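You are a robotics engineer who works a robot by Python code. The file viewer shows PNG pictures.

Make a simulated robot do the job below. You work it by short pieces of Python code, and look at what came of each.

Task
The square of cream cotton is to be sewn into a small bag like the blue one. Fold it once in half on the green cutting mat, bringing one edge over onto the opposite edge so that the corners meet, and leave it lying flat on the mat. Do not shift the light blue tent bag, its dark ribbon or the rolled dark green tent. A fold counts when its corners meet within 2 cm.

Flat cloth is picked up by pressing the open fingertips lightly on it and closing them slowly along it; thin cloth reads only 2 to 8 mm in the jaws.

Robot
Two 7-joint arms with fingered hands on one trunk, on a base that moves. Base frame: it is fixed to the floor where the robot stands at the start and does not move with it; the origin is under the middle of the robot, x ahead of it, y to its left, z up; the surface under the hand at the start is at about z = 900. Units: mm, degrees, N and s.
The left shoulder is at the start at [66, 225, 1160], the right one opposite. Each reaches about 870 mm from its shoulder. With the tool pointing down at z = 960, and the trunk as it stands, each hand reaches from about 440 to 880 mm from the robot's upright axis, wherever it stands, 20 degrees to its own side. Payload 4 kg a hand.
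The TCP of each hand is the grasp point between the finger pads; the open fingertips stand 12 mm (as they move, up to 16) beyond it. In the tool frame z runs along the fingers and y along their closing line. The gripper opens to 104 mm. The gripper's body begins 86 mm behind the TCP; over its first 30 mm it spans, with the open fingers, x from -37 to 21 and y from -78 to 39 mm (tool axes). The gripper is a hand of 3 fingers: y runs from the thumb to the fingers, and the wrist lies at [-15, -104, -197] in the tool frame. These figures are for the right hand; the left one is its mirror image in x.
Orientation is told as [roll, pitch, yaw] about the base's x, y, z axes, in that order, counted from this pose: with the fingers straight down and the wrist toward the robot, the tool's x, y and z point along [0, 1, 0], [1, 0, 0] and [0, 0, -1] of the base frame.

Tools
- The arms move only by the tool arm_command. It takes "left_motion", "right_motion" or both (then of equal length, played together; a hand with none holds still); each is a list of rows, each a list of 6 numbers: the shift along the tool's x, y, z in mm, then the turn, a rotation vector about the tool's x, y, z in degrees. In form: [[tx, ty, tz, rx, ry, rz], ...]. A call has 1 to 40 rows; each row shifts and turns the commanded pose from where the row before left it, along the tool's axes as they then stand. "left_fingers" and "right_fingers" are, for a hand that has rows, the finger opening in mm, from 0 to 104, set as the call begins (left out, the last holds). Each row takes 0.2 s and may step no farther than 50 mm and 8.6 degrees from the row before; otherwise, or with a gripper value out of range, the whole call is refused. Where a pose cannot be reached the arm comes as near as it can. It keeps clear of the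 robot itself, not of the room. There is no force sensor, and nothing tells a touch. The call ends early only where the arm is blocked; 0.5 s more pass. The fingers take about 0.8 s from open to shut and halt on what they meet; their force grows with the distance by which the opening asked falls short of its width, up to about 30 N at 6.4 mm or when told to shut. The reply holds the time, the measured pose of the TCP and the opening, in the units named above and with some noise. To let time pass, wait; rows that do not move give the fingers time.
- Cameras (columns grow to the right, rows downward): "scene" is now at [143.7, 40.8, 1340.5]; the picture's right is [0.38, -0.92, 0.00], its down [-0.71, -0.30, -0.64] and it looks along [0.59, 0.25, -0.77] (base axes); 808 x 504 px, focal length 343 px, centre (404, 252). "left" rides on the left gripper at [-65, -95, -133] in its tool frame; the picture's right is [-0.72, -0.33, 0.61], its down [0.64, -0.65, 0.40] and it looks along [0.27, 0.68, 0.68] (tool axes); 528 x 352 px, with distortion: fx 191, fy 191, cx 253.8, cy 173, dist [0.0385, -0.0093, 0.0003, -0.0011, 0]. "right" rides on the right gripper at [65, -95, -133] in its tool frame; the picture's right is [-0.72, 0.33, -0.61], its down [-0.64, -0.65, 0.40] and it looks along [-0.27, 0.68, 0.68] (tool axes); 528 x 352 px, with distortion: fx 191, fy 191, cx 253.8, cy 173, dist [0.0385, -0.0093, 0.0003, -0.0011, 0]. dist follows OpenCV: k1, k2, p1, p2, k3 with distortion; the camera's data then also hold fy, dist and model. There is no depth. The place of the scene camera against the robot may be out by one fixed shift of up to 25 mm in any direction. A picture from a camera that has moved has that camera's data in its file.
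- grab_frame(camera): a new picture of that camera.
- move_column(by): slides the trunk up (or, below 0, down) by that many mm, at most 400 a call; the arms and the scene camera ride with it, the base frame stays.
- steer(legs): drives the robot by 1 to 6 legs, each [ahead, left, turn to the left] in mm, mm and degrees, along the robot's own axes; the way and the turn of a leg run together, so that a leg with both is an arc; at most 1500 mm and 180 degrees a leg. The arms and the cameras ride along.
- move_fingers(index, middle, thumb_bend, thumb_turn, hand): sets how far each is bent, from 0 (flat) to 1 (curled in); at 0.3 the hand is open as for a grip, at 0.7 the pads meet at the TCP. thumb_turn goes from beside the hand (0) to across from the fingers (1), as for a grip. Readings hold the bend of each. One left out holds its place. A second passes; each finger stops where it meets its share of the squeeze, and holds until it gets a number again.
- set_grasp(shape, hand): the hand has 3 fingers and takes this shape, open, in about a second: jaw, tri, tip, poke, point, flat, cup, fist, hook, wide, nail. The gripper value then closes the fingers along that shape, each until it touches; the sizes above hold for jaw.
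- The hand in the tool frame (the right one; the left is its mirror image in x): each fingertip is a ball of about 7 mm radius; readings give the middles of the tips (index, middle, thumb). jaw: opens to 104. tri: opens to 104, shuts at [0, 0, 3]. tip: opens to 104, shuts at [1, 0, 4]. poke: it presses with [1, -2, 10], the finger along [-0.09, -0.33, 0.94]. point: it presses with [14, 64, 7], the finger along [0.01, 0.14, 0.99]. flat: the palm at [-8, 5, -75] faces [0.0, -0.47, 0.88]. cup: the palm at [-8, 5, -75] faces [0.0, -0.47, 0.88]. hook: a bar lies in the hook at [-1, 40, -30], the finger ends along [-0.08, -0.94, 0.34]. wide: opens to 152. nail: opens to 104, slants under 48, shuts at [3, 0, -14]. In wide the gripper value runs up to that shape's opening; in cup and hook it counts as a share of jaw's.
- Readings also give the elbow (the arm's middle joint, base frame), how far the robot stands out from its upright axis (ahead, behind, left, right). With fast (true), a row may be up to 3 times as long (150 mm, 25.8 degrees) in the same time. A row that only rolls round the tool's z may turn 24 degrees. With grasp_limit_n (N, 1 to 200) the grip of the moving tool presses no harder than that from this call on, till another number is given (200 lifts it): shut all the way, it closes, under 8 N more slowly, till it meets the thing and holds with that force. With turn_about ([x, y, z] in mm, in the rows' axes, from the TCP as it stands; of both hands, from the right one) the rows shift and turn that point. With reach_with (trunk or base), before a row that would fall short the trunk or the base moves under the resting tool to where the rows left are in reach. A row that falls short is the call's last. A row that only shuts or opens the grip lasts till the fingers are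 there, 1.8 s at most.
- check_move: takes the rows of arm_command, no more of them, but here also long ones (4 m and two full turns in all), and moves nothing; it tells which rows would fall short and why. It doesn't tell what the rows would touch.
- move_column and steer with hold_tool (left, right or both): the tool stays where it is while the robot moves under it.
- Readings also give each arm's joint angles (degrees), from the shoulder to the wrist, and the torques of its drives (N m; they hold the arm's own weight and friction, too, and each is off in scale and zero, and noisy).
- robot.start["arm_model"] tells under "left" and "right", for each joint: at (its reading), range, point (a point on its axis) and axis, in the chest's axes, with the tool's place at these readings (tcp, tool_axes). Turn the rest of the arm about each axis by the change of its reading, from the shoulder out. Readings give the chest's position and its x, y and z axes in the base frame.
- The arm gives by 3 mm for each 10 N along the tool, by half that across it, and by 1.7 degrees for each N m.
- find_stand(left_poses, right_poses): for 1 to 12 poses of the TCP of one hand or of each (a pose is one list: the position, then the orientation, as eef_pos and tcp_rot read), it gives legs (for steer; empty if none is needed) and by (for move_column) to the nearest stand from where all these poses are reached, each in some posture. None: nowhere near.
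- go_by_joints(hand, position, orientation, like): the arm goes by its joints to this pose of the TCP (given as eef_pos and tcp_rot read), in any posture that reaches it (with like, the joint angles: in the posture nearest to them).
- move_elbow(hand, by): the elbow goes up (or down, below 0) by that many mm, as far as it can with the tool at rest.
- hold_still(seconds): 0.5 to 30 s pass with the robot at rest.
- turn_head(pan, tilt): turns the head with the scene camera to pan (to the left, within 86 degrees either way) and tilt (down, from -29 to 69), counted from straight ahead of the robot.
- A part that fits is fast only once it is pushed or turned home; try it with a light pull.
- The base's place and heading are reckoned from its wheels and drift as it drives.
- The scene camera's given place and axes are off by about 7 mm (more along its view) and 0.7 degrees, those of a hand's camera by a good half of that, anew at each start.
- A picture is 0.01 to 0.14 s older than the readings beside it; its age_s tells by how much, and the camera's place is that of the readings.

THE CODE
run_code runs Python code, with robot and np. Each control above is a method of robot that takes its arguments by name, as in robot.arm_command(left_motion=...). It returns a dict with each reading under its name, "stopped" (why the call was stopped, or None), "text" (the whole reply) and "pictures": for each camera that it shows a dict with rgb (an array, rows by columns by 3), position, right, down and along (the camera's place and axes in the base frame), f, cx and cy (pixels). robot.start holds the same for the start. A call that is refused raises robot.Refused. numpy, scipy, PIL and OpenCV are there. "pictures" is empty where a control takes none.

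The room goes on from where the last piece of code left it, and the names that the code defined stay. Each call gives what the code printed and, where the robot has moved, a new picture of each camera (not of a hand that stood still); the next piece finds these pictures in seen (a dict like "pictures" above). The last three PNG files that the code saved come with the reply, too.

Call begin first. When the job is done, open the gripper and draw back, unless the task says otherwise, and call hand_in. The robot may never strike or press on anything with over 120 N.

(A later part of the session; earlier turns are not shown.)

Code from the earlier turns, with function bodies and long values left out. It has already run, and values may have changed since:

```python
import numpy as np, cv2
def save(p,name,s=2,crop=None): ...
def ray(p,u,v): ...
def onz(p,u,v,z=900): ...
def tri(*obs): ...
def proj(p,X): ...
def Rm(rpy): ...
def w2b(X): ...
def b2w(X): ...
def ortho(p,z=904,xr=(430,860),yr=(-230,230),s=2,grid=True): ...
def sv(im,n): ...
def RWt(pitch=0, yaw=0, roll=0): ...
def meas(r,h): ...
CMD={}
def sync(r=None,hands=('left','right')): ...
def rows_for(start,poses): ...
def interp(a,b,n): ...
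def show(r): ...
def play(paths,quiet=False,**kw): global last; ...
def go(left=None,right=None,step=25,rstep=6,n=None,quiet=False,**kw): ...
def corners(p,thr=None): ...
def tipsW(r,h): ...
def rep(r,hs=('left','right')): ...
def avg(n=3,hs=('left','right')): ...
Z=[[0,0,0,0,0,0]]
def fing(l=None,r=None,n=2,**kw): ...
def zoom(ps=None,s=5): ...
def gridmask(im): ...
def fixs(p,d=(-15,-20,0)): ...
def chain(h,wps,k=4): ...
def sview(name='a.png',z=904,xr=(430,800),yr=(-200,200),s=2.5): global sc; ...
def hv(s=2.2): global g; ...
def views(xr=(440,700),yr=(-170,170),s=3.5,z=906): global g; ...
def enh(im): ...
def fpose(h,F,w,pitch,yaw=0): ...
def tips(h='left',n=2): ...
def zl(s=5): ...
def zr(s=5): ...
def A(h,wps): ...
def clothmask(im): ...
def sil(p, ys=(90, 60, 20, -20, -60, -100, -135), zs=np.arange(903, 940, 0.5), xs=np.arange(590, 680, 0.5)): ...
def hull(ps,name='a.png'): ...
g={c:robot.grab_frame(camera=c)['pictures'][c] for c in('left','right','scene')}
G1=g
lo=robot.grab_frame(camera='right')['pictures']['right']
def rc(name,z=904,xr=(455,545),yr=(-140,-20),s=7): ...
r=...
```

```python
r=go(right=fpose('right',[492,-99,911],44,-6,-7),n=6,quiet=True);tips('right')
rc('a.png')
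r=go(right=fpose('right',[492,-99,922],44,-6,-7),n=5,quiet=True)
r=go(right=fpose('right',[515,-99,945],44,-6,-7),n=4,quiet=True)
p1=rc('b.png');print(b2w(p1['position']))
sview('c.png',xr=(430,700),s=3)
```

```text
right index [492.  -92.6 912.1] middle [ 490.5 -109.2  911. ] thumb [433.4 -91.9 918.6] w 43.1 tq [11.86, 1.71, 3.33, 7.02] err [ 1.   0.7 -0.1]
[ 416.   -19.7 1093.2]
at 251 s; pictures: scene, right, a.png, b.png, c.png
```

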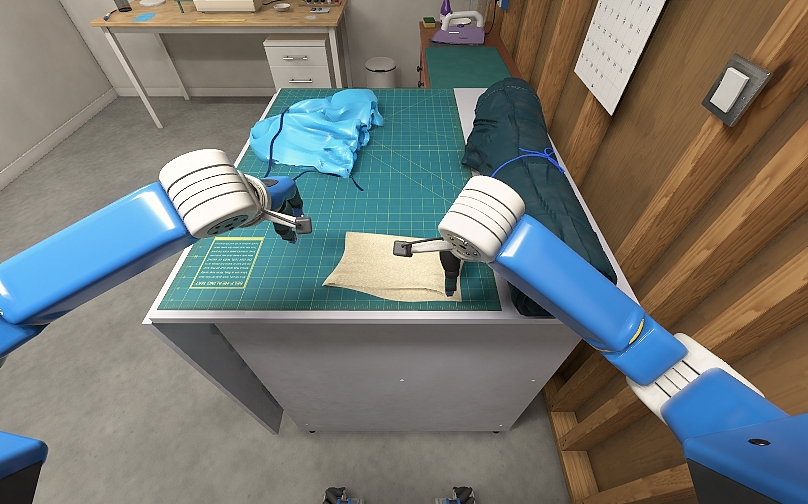

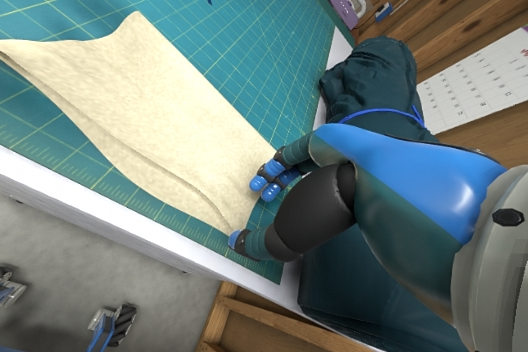

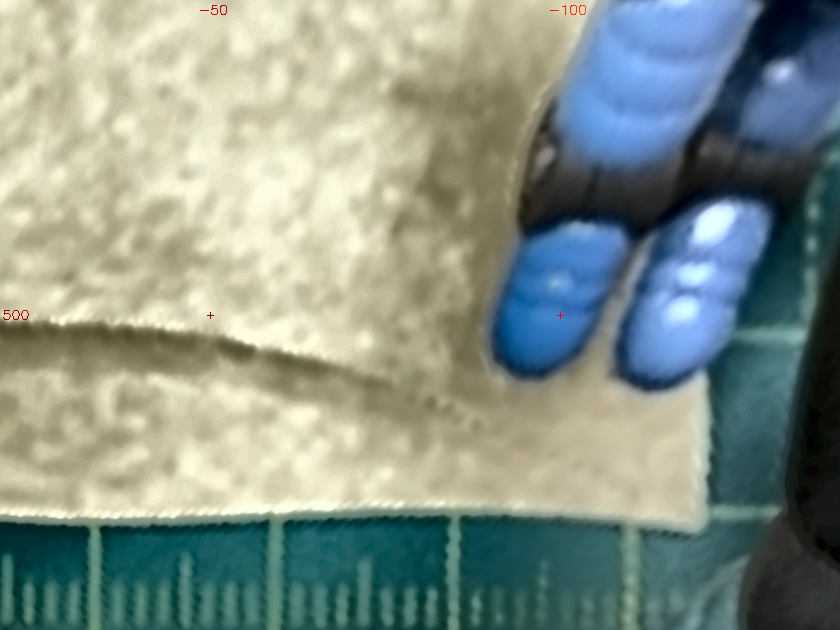

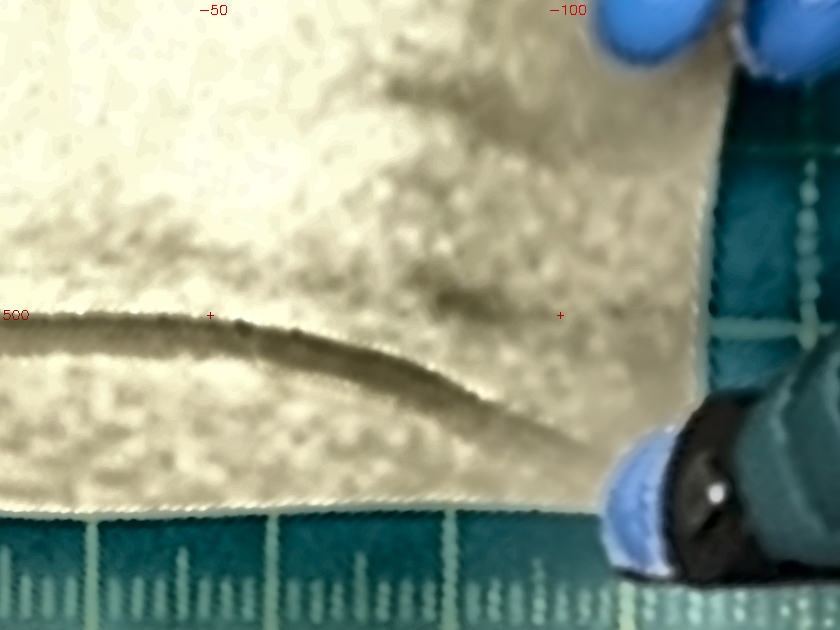

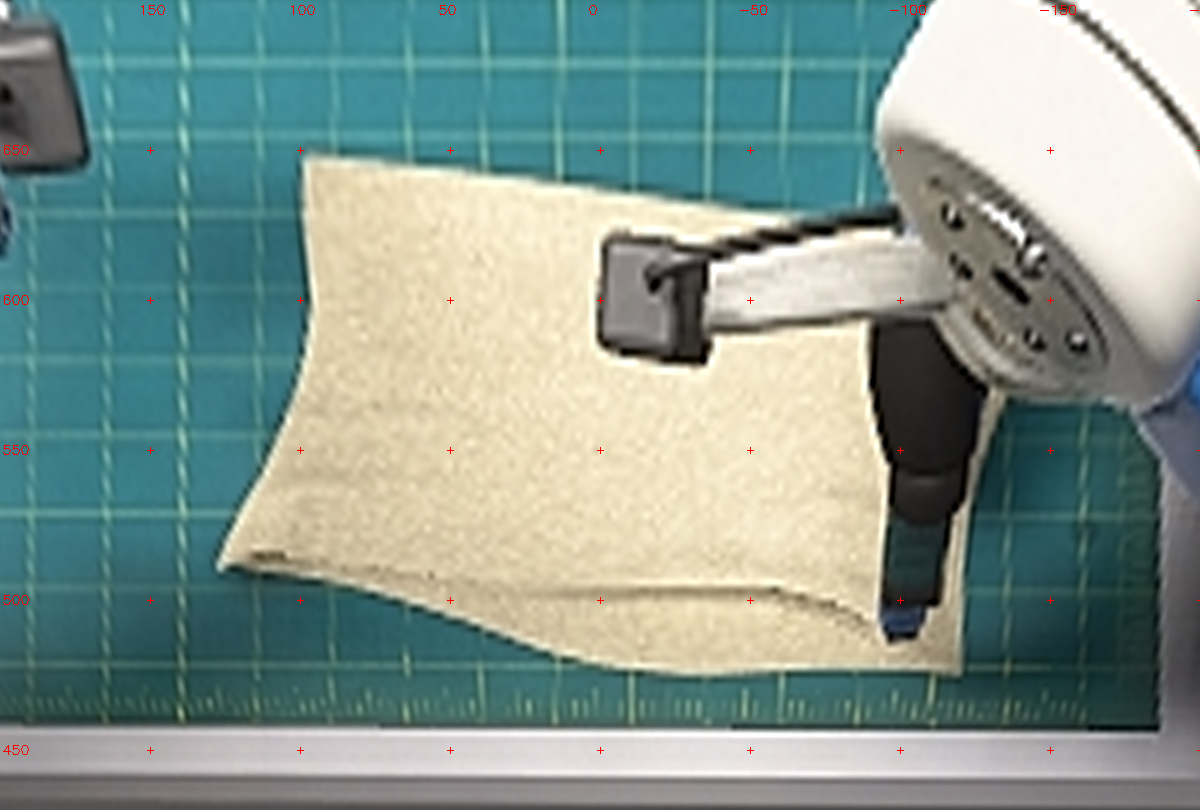

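```python
def look_right():
    r=go(right=([545,-118,985],RWt(5,-3)),step=15,rstep=4,quiet=True)
    a=robot.grab_frame(camera='right')['pictures']['right']
    r=go(right=([490,-118,955],RWt(36,-7)),step=15,rstep=4,quiet=True);print(b2w(r['right_elbow']),r['stands out'])
    b=robot.grab_frame(camera='right')['pictures']['right']
    print(b2w(a['position']),b2w(b['position']))
    sv(np.vstack([enh(ortho(p,904,xr=(455,535),yr=(-140,10),s=7)) for p in (a,b)]),'a.png');save(b,'b.png',7,(90,140,270,300))
    return a,b
r=robot.arm_command(right_motion=Z*3,right_fingers=15)
pa,pb=look_right()
```

```text
[ 196.9 -407.7  982.6] [591.0, 345.0, 531.0, 483.0]
[ 444.2  -47.3 1107.6] [ 345.4  -34.4 1007.3]
at 256 s; pictures: scene, right, a.png, b.png
```

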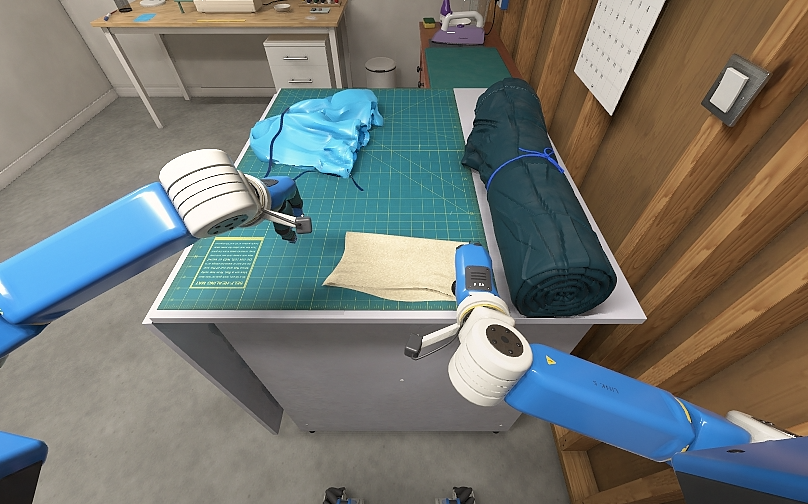

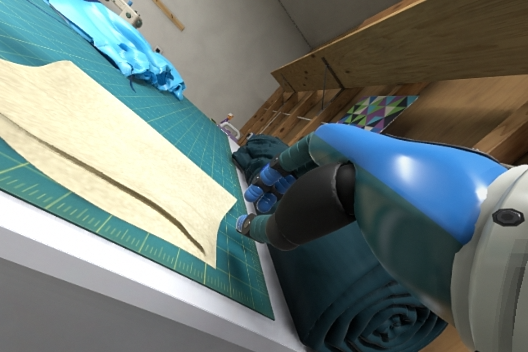

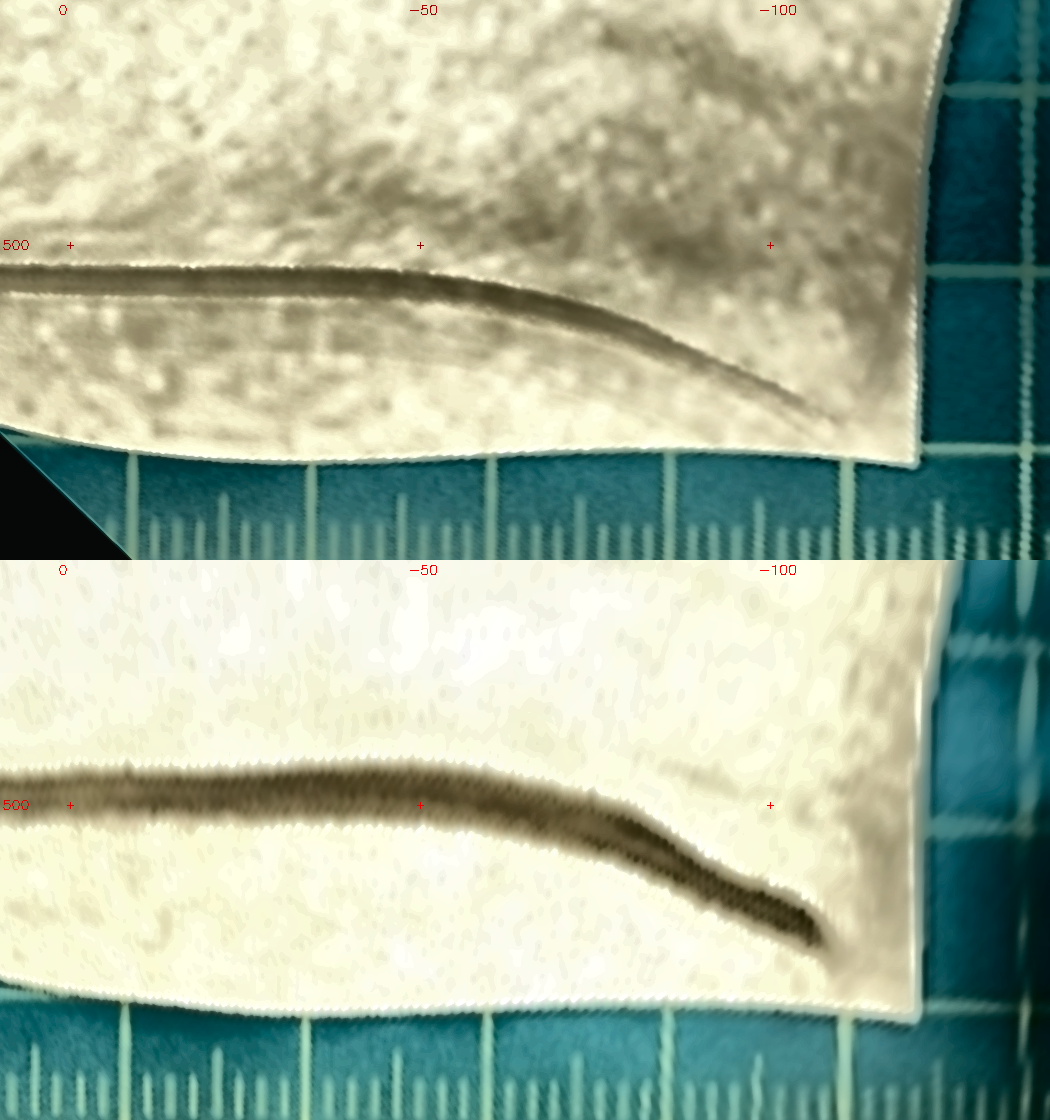

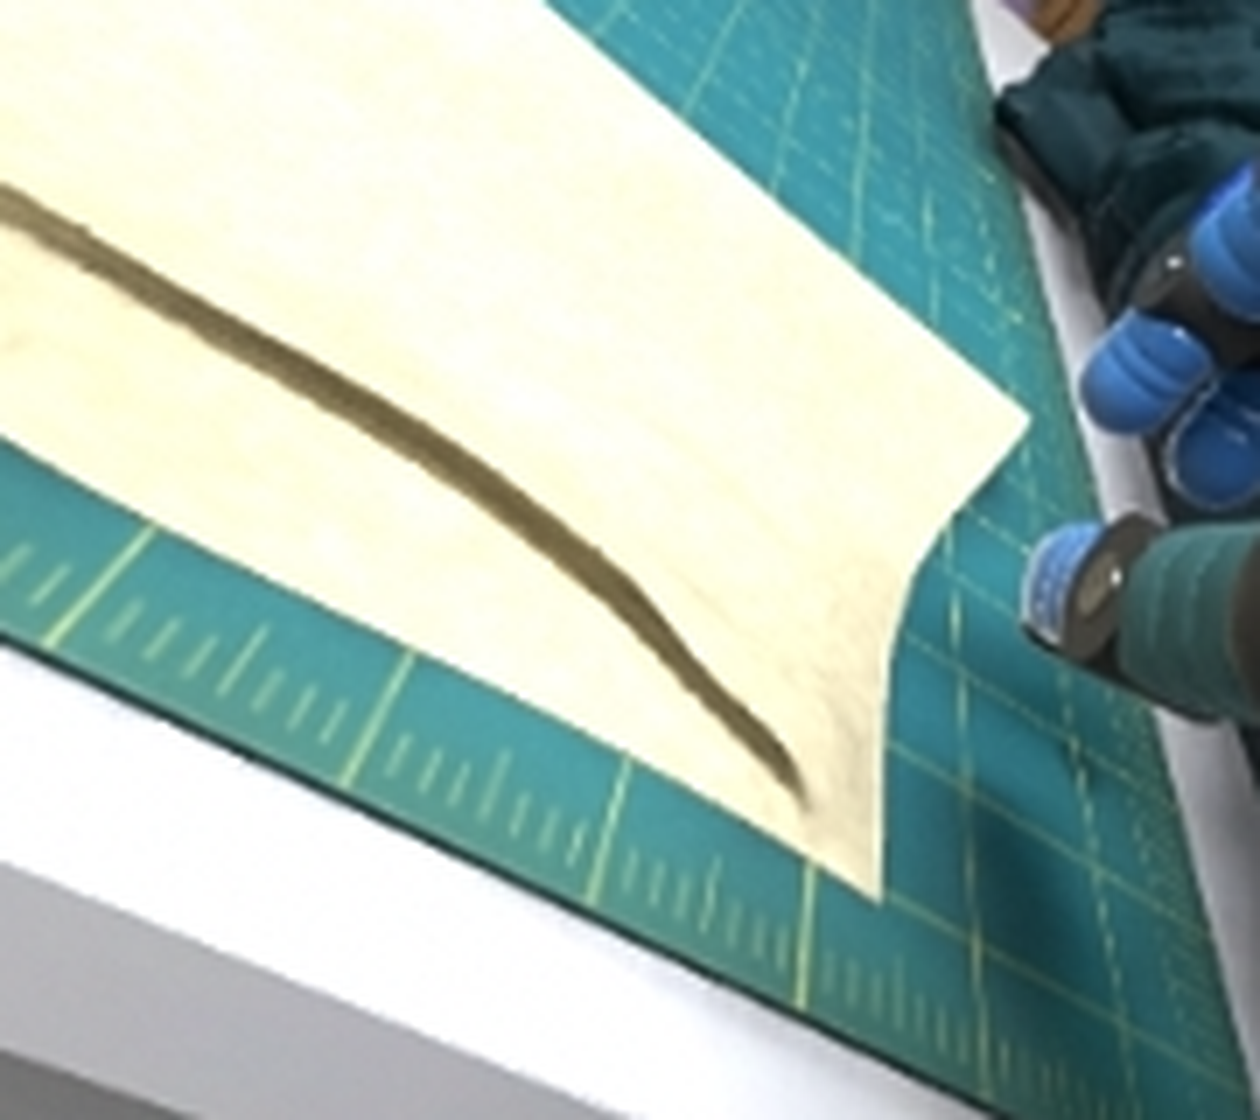

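```python
r=go(right=fpose('right',[508,0,950],44,-6,-7),step=15,rstep=4,right_fingers=44,quiet=True)
def pat(h,x,y,z=911,up=928,pitch=-6,yaw=-7,drag=(0,0)):
    go(**{h:fpose(h,[x,y,up],44,pitch,yaw)},step=12,quiet=True)
    go(**{h:fpose(h,[x,y,z],44,pitch,yaw)},step=3,quiet=True)
    if any(drag): go(**{h:fpose(h,[x+drag[0],y+drag[1],z],44,pitch,yaw)},step=1.2,quiet=True)
    tips(h,1)
    go(**{h:fpose(h,[x+drag[0],y+drag[1],up],44,pitch,yaw)},step=5,quiet=True)
for x,y in ((506,-2),(506,-35),(503,-66)):
    pat('right',x,y)
r=go(right=fpose('right',[510,-80,955],44,-6,-7),step=12,right_fingers=15,quiet=True)
pa,pb=look_right()
sview('c.png',xr=(430,700),s=3)
```

```text
right index [505.5   3.9 911.6] middle [503.6 -13.1 911.2] thumb [446.3   4.8 918.4] w 43.3 tq [13.26, -0.02, 2.89, 7.37] err [ 0.6  0.5 -0.4]
right index [506.  -29.8 911.8] middle [504.1 -46.8 911.4] thumb [446.8 -28.9 918.6] w 43.3 tq [13.91, 0.78, 3.55, 6.51] err [ 1.1 -0.2 -0.2]
right index [504.  -59.9 911.9] middle [502.1 -76.9 911.5] thumb [444.7 -59.1 918.5] w 43.3 tq [12.73, 1.27, 3.84, 6.9] err [ 2.   0.6 -0.2]
[ 212.9 -414.7  999.9] [591.0, 345.0, 531.0, 489.0]
[ 445.4  -46.1 1107.2] [ 344.7  -33.7 1007. ]
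at 276 s; pictures: scene, a.png, b.png, c.png
```

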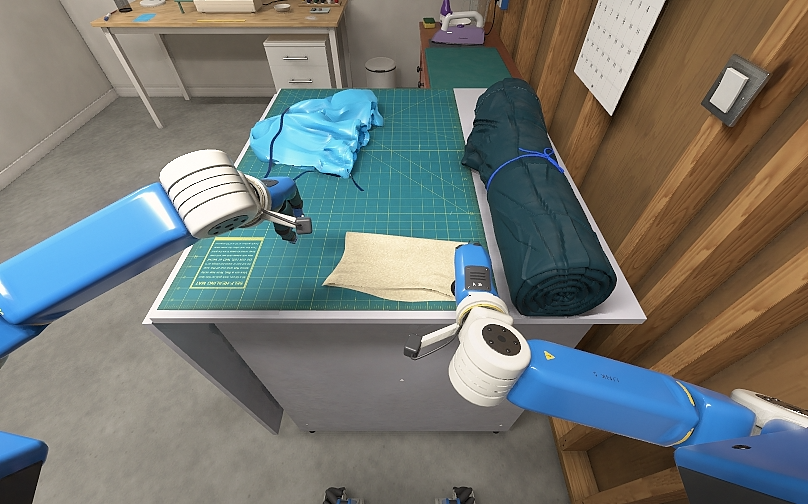

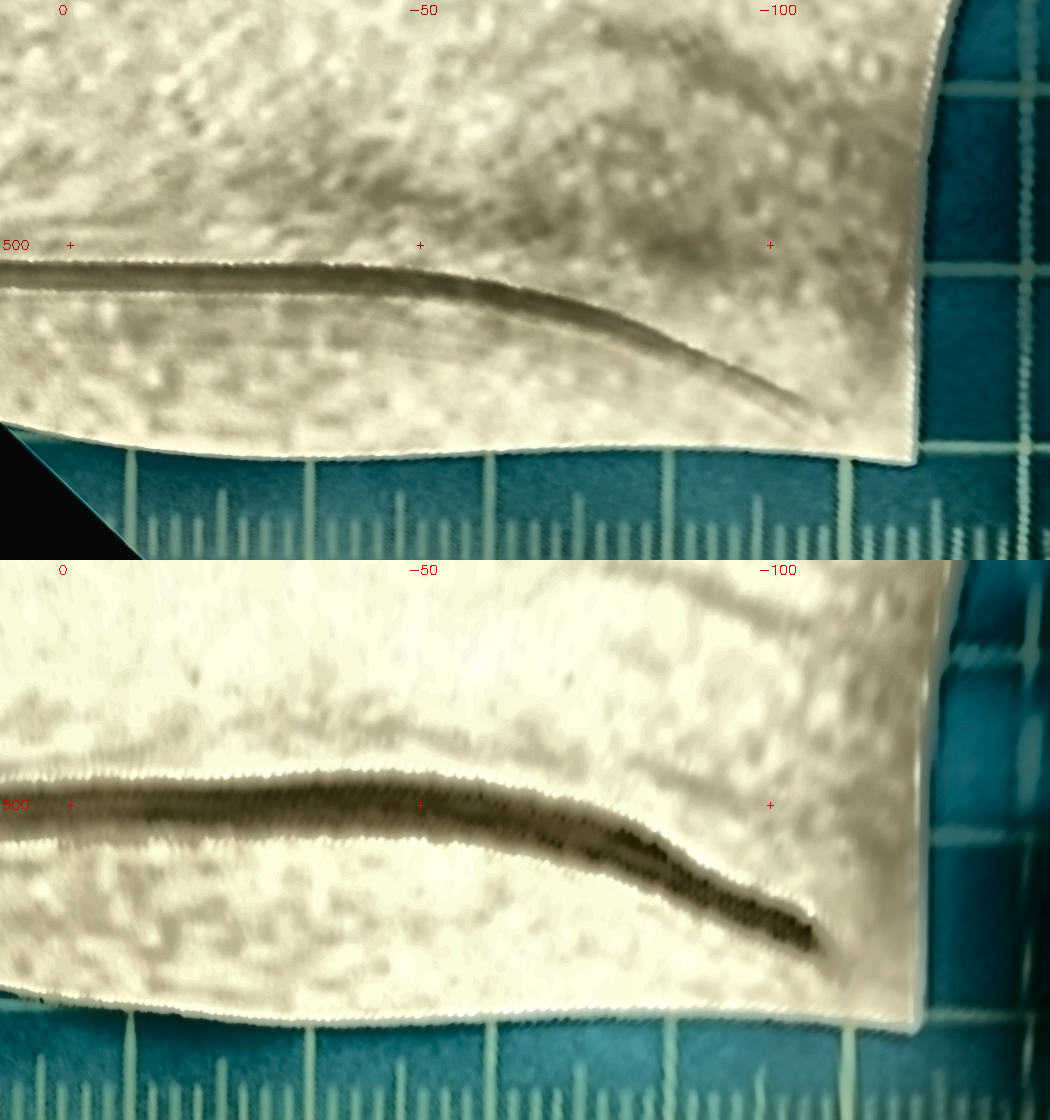

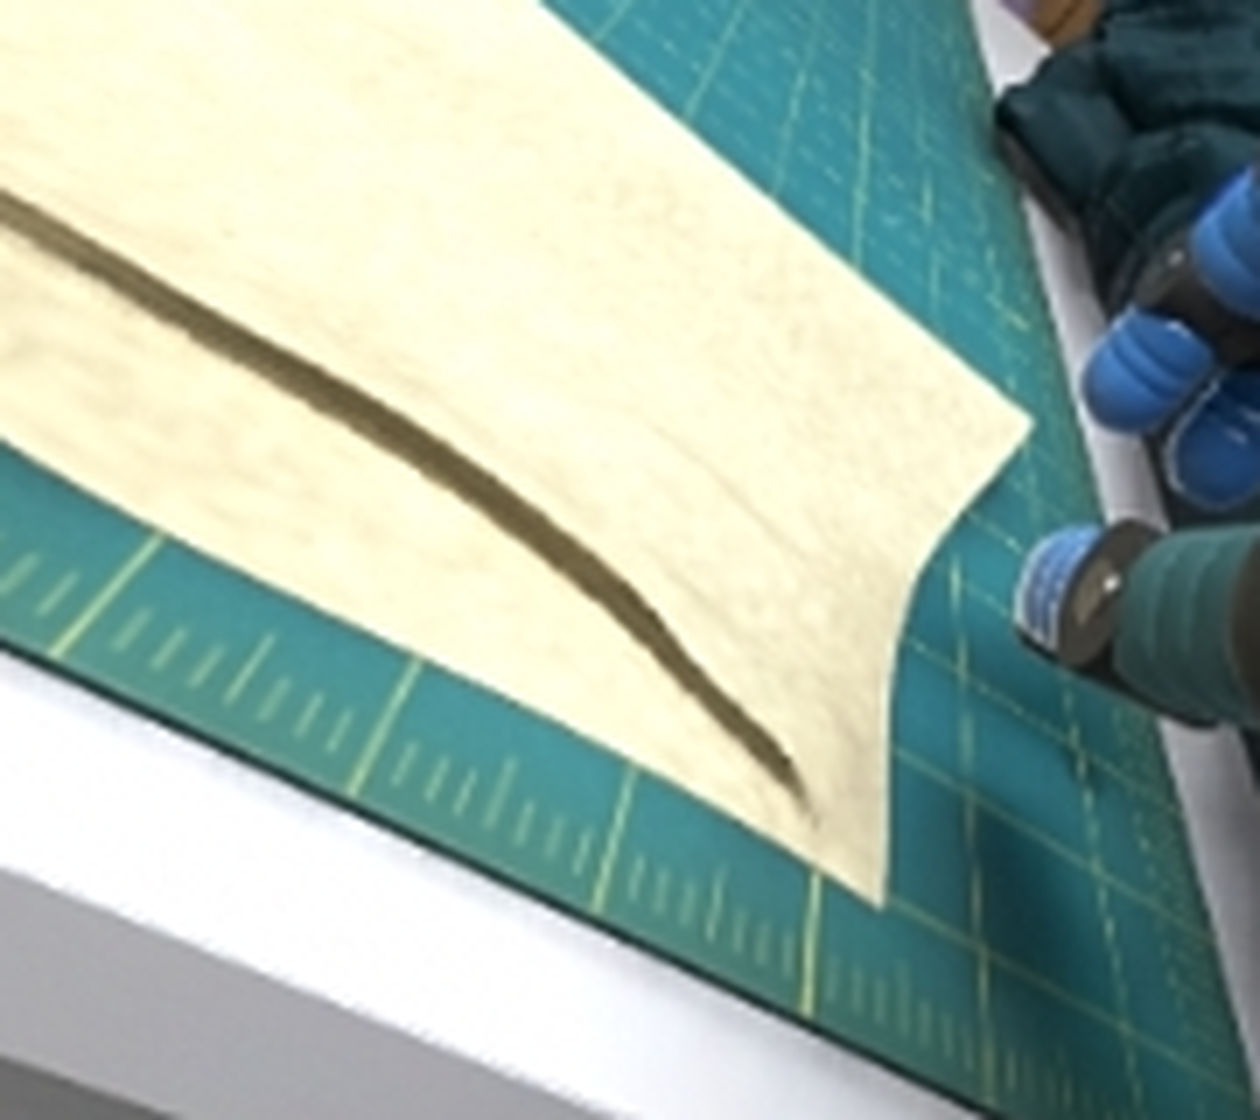

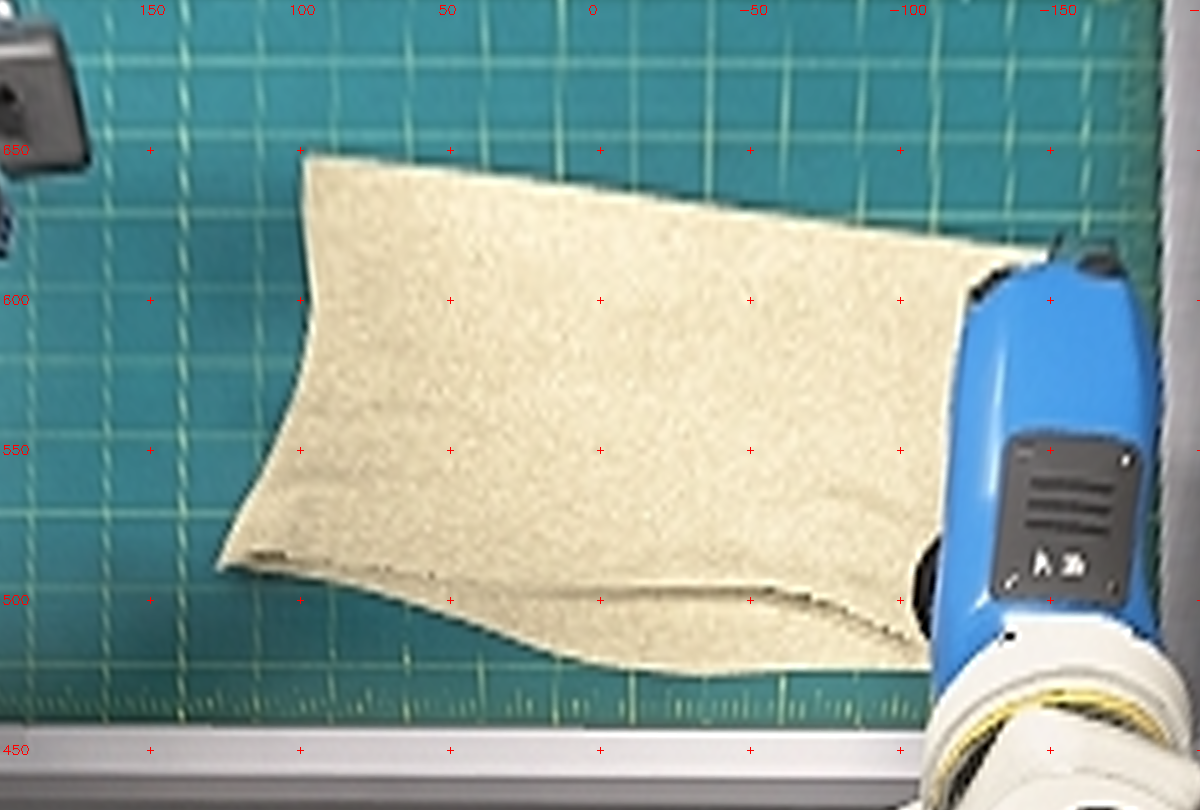

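```python
r=go(left=([560,150,985],RWt(5,0)),step=15,rstep=4,quiet=True)
la=robot.grab_frame(camera='left')['pictures']['left']
r=go(left=([520,160,955],RWt(36,0)),step=15,rstep=4,quiet=True)
g={c:robot.grab_frame(camera=c)['pictures'][c] for c in('left','right','scene')};lb=g['left']
print(b2w(la['position']),b2w(lb['position']))
sv(np.vstack([enh(ortho(p,904,xr=(480,560),yr=(10,160),s=7)) for p in (la,lb)]),'a.png');save(lb,'b.png',6,(270,110,450,280))
hull([g['left'],g['right'],fixs(g['scene'],(-17,-20,0))],'h.png')
```

```text
[ 455.5   86.5 1111.6] [ 364.4   96.  1011.4]
at 279 s; pictures: scene, left, a.png, b.png, h.png
```

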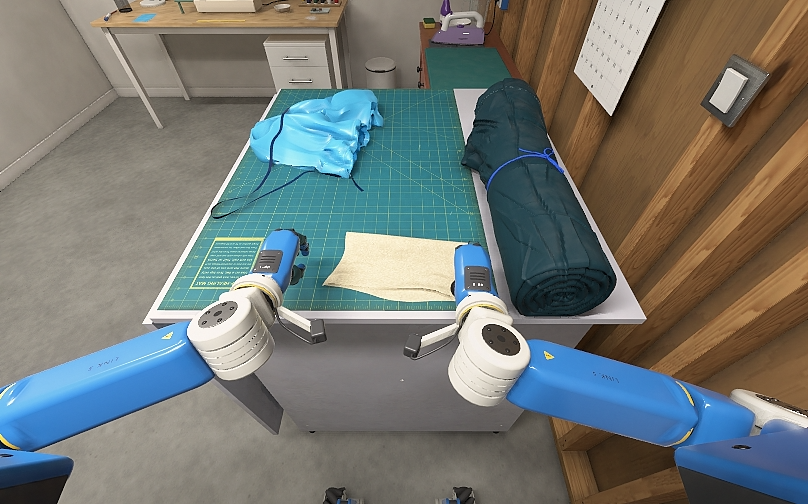

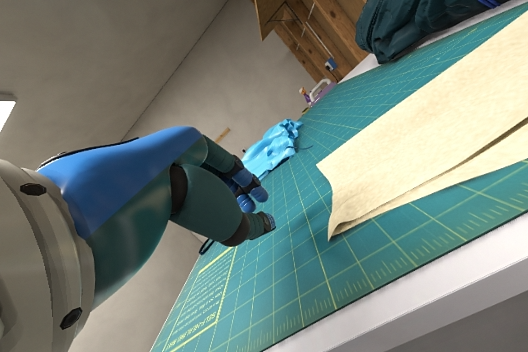

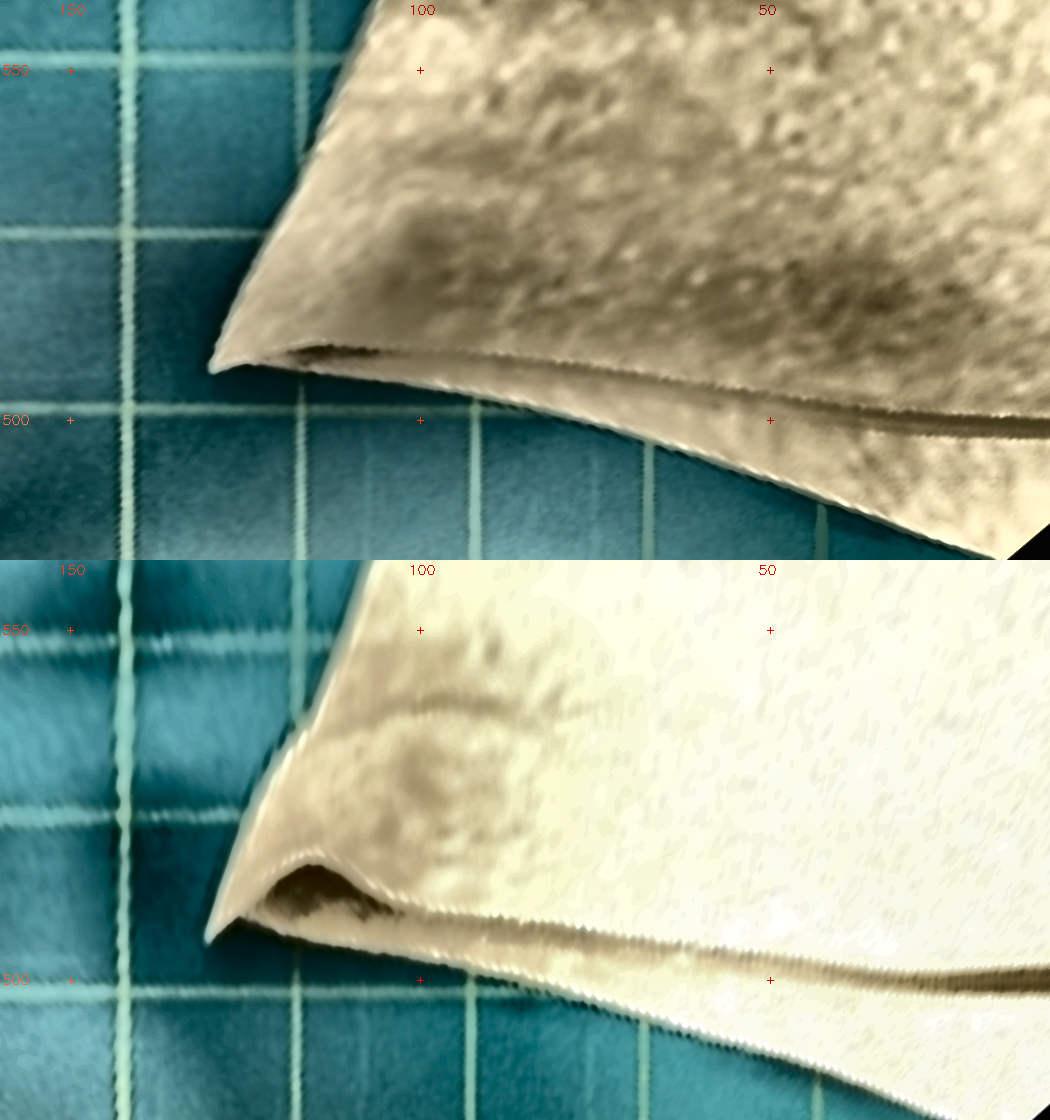

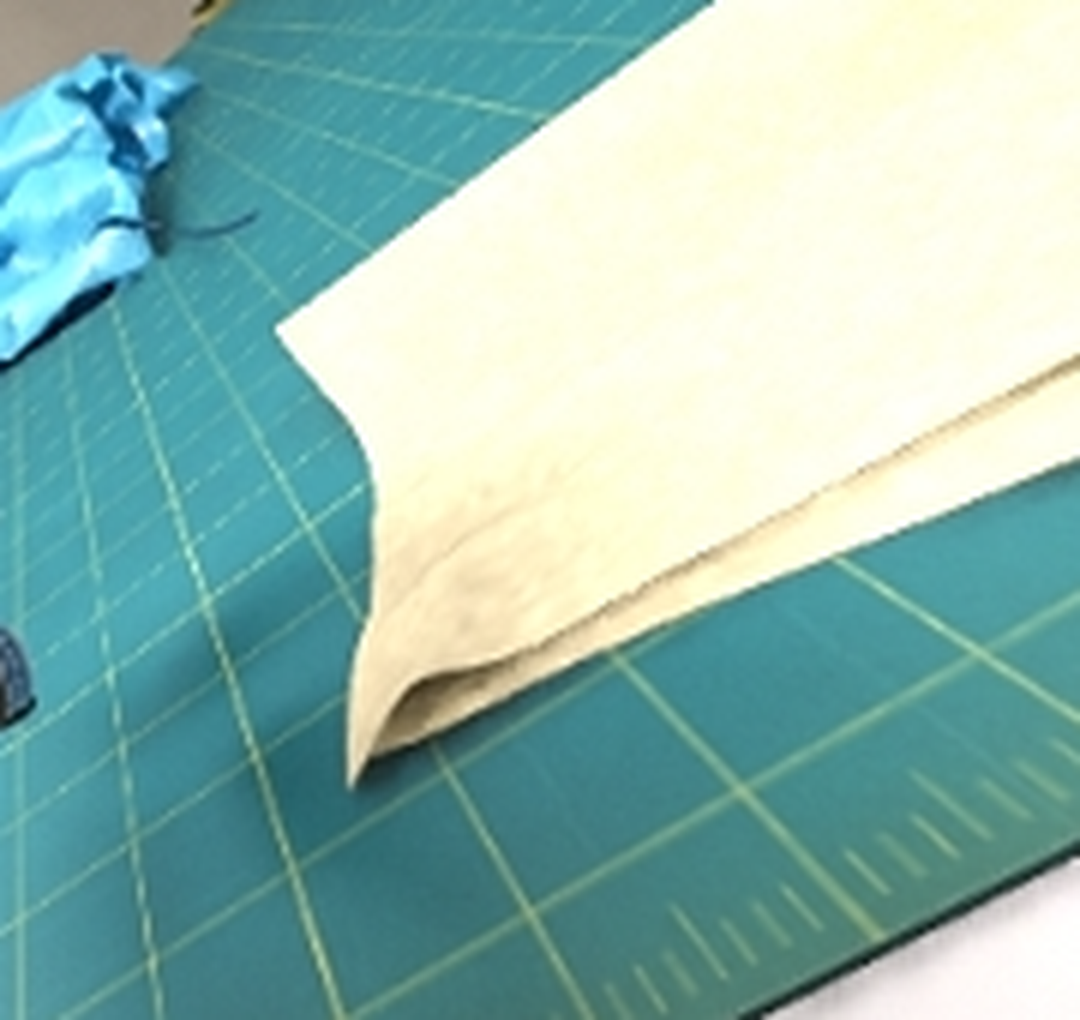

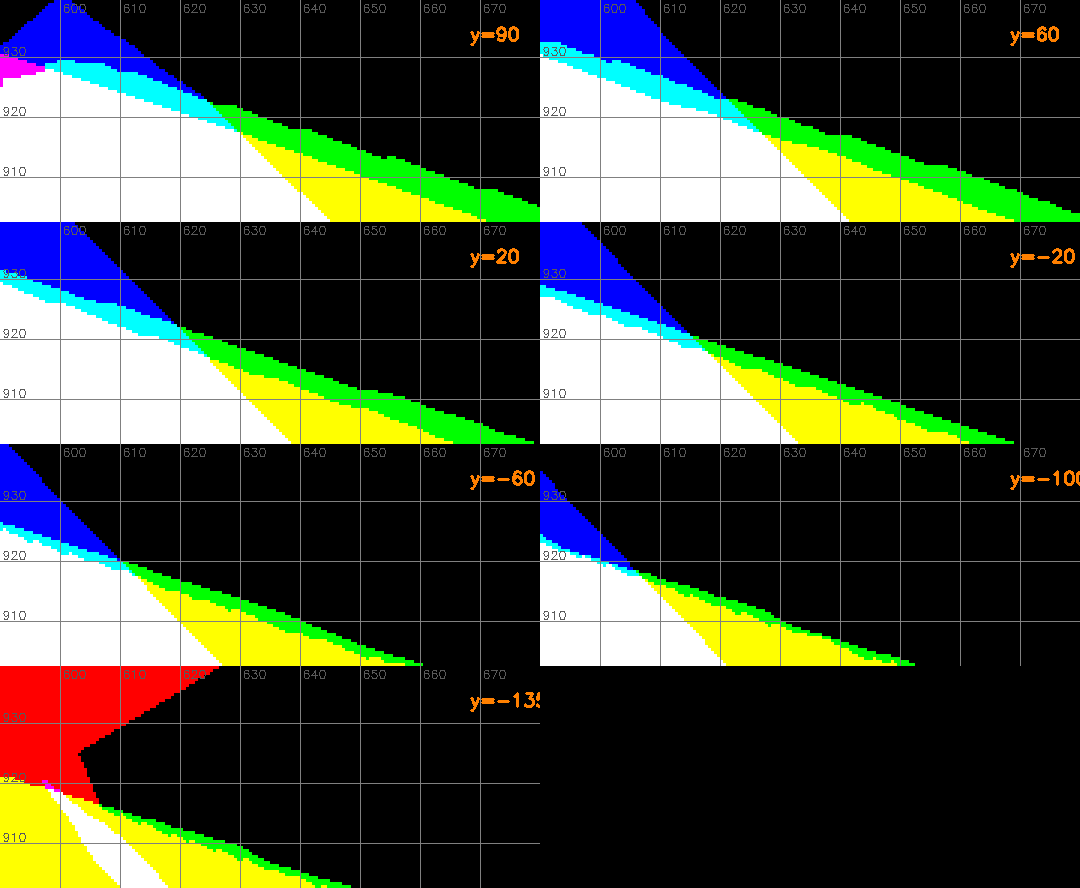

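```python
r=go(right=([500,-135,990],RWt(30,-7)),step=15,quiet=True);print(b2w(r['right_elbow']),r['stands out'])
r=go(left=fpose('left',[625,80,960],44,-6,-7),step=15,rstep=4,left_fingers=44,quiet=True)
for x,y in ((625,80),(621,48)):
    pat('left',x,y,z=912,up=935)
r=go(left=([560,130,975],RWt(10,0)),step=15,rstep=4,left_fingers=15,quiet=True)
r=go(left=([520,160,955],RWt(36,0)),right=([490,-118,955],RWt(36,-7)),step=15,rstep=4,quiet=True)
g={c:robot.grab_frame(camera=c)['pictures'][c] for c in('left','right','scene')}
hull([g['left'],g['right'],fixs(g['scene'],(-17,-20,0))],'h.png');sview('c.png',xr=(430,700),s=3)
```

```text
[ 232.5 -427.9 1023.9] [546.0, 345.0, 543.0, 500.0]
left index [625.2  77.7 911. ] middle [627.8  94.9 911.2] thumb [568.4  92.  918.4] w 42.2 tq [15.71, 5.85, 6.48, 2.31] err [0.1 1.6 2.4]
left index [621.4  46.  911.8] middle [624.2  63.2 912. ] thumb [564.7  60.7 919.3] w 42.2 tq [16.2, 5.03, 6.55, 2.38] err [0.4 2.  3.3]
at 298 s; pictures: scene, left, h.png, c.png
```

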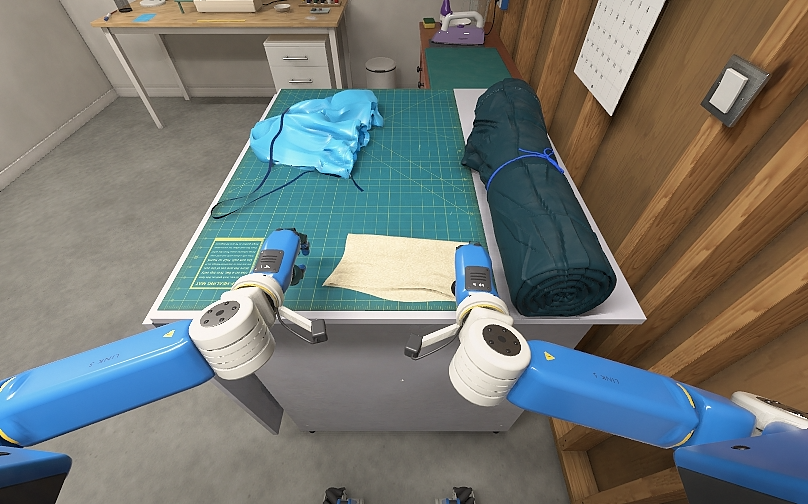

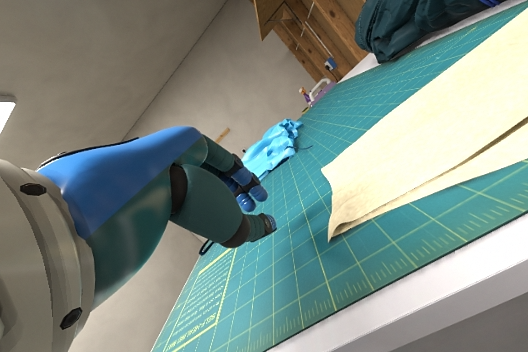

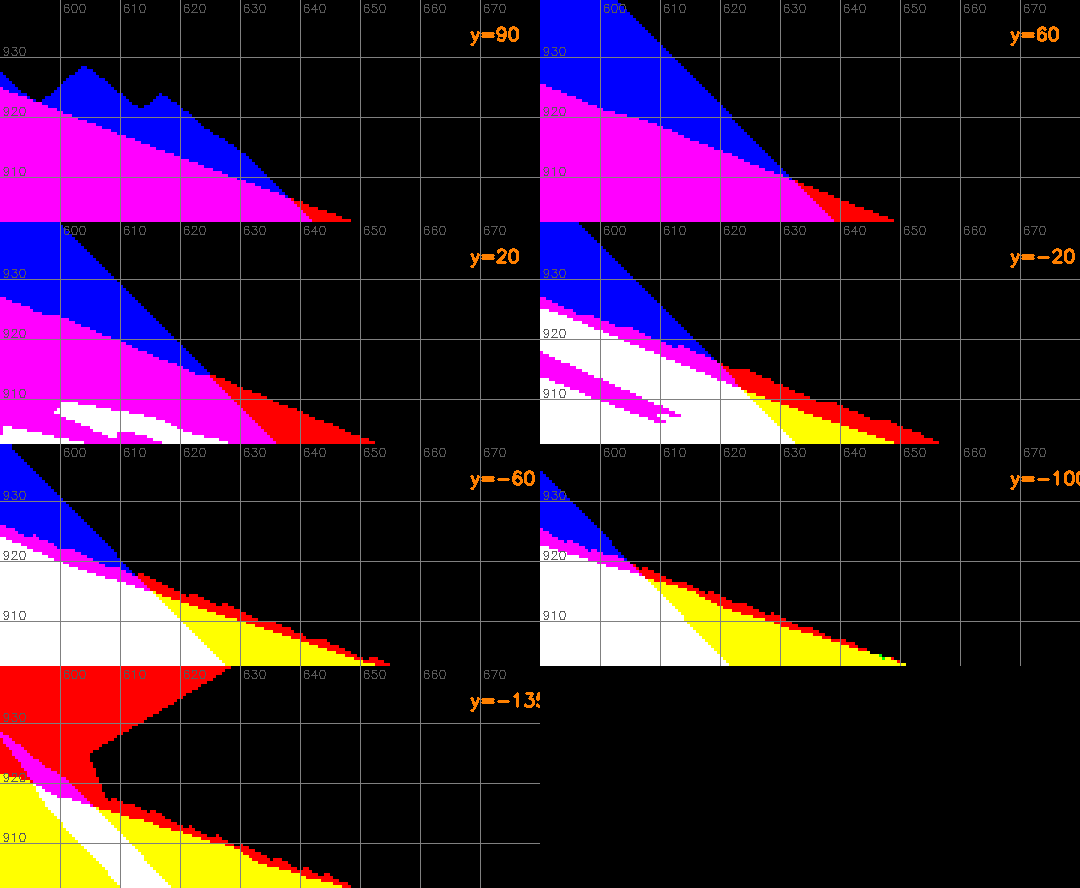

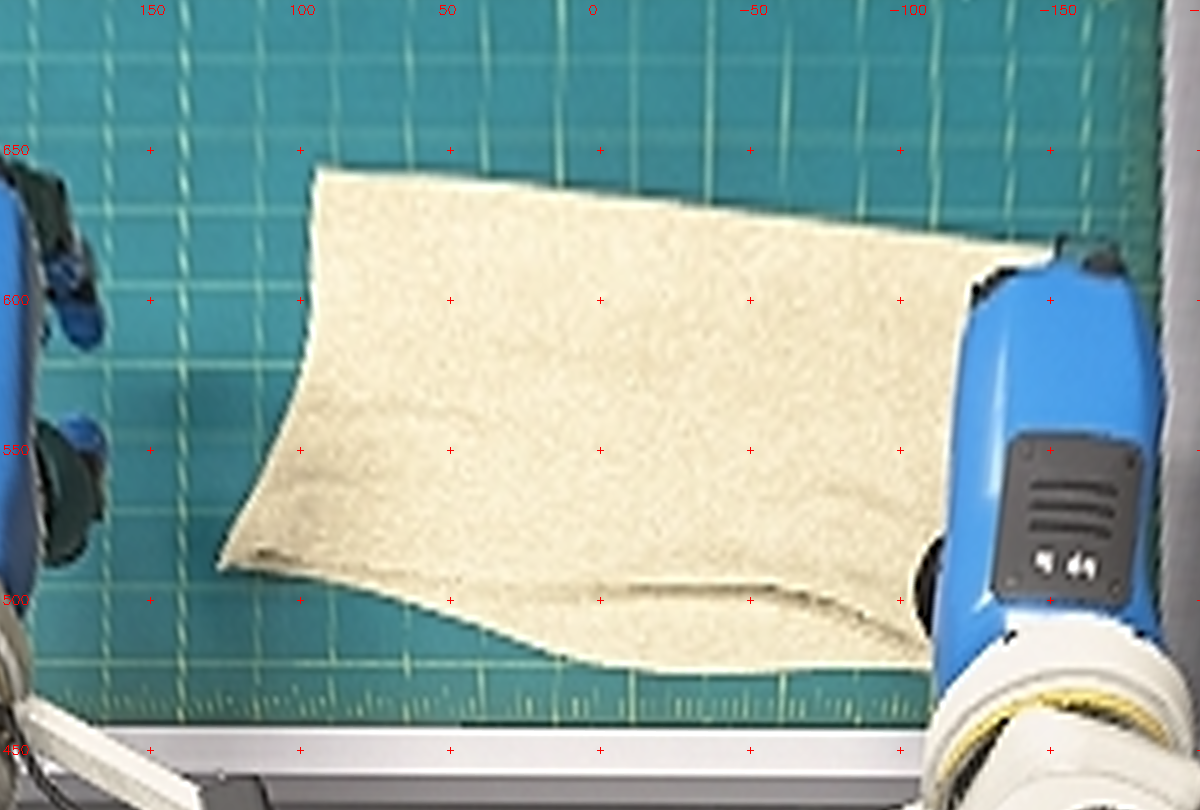

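```python
r=go(left=([560,150,985],RWt(10,0)),right=([510,-125,990],RWt(25,-7)),step=15,rstep=4,quiet=True)
robot.move_column(by=50);robot.hold_still(seconds=1)
st=robot.hold_still(seconds=0.5)
for h in CMD: CMD[h]=(CMD[h][0]+[0,0,50],CMD[h][1])
show(st)
r=go(left=([560,200,1030],RWt(10,0)),right=fpose('right',[617,17,965],44,-6,-7),step=15,rstep=4,right_fingers=44)
print(b2w(r['right_elbow']),r['stands out'])
for x,y in ((618,17),(614,-16),(610,-49)):
    pat('right',x,y,z=911.5,up=935);print(b2w(last['right_elbow']))
```

```text
left pos [ 559.7  150.8 1037.9] err [-0.3  0.8  2.9] rpy [ 0.  -9.9 -0. ] w 15.2 tips [[-6.2, 14.0, 3.8], [11.1, 14.0, 4.1], [0.4, -15.3, 2.5]]
right pos [ 511.4 -122.9 1038. ] err [ 1.4  2.1 -2. ] rpy [  0.2 -24.9  -6.8] w 15.2 tips [[7.0, 14.7, 4.0], [-10.3, 14.9, 3.8], [-0.6, -16.1, 3.6]]
left pos [ 558.5  200.4 1033.5] err [-1.5  0.4  3.5] rpy [-0.1 -9.9  0. ] w 15.2 tips [[-6.2, 14.0, 3.8], [11.1, 14.0, 4.1], [0.4, -15.3, 2.5]]
right pos [589.4  22.4 970.5] err [ 2.4  2.3 -2. ] rpy [-0.2  5.9 -7.1] w 42.5 tips [[5.4, 29.4, 4.0], [-11.6, 28.6, 4.8], [-0.1, -30.1, 2.6]]
[ 339.5 -244.  1079.7] [653.0, 345.0, 555.0, 313.0]
right index [618.7  25.5 910.2] middle [616.6   8.3 909.9] thumb [560.2  26.9 917.9] w 43.8 tq [15.54, 0.24, 3.39, 7.47] err [ 2.2  3.1 -1.5]
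[ 333.7 -247.6 1071.7]
right index [613.8 -10.  910.8] middle [611.6 -27.2 910.5] thumb [555.3  -8.5 918.7] w 43.7 tq [15.46, 1.1, 3.65, 7.42] err [ 1.3  0.7 -0.8]
[ 321.9 -274.9 1063.3]
right index [609.9 -41.8 911.7] middle [607.8 -58.9 911.5] thumb [551.4 -40.3 919.6] w 44.0 tq [15.92, 1.62, 3.7, 7.41] err [1.4 1.9 0.1]
[ 314.4 -299.  1062.7]
at 321 s; pictures: scene, right, left
```

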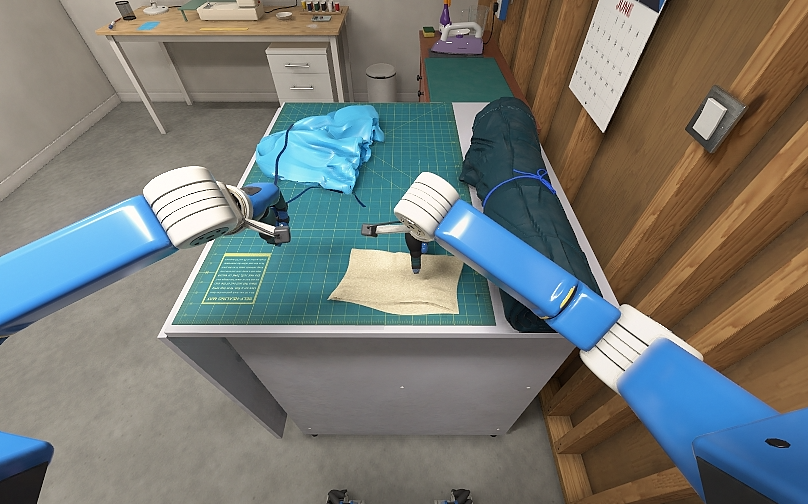

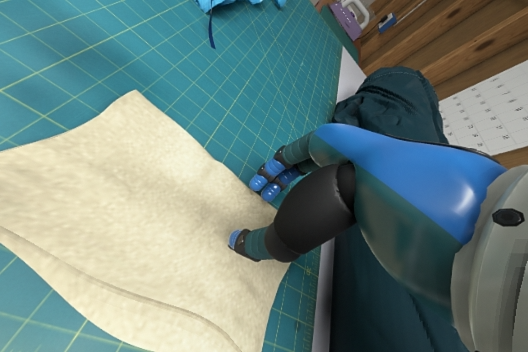

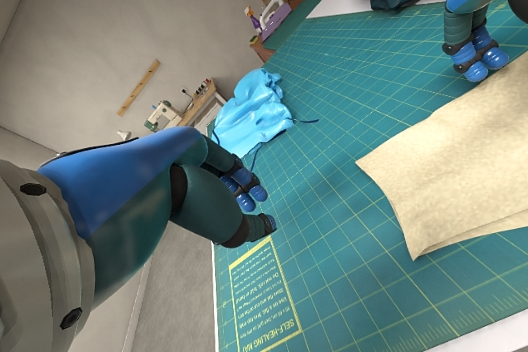

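```python
r=go(right=fpose('right',[606,-80,955],44,-6,-7),step=12,quiet=True)
r=robot.move_elbow(hand='right',by=70);print(r['stopped'],b2w(r['right_elbow']),r['stands out']);show(r)
for x,y in ((605,-82),(601,-113),(598,-136)):
    pat('right',x,y,z=912,up=935);print(b2w(last['right_elbow']),last['stands out'])
r=go(right=fpose('right',[590,-115,975],44,0,-7),step=12,right_fingers=15,quiet=True)
```

```text
None [ 339.7 -361.8 1138. ] [642.0, 345.0, 554.0, 433.0]
left pos [ 558.6  200.1 1033.5] err [-1.4  0.1  3.5] rpy [-0.  -9.9  0.1] w 15.2 tips [[-6.2, 14.0, 3.8], [11.1, 14.0, 4.1], [0.4, -15.3, 2.5]]
right pos [576.9 -75.  961.8] err [ 0.9  1.8 -0.7] rpy [-0.2  5.8 -7.2] w 44.0 tips [[5.7, 28.6, 4.5], [-11.6, 28.6, 4.8], [-0.1, -30.1, 2.6]]
right index [604.6 -76.7 912.3] middle [602.5 -93.8 912. ] thumb [546.2 -75.2 920.2] w 44.0 tq [16.41, 3.69, 5.32, 6.46] err [ 1.2 -0.   0.2]
[ 336.1 -363.7 1127.1] [641.0, 345.0, 554.0, 434.0]
right index [ 602.5 -106.1  909.2] middle [ 600.3 -123.3  908.9] thumb [ 544.  -104.7  917.1] w 44.0 tq [16.26, 3.75, 5.61, 5.96] err [ 3.   1.5 -2.9]
[ 320.5 -389.8 1131.1] [637.0, 345.0, 554.0, 459.0]
right index [ 596.9 -128.7  910.5] middle [ 594.8 -145.8  910.2] thumb [ 538.5 -127.1  918.4] w 43.8 tq [15.86, 4.3, 5.32, 5.87] err [ 0.5  2.  -1.6]
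[ 307.8 -406.2 1136.5] [634.0, 345.0, 554.0, 480.0]
at 340 s; pictures: scene, right
```

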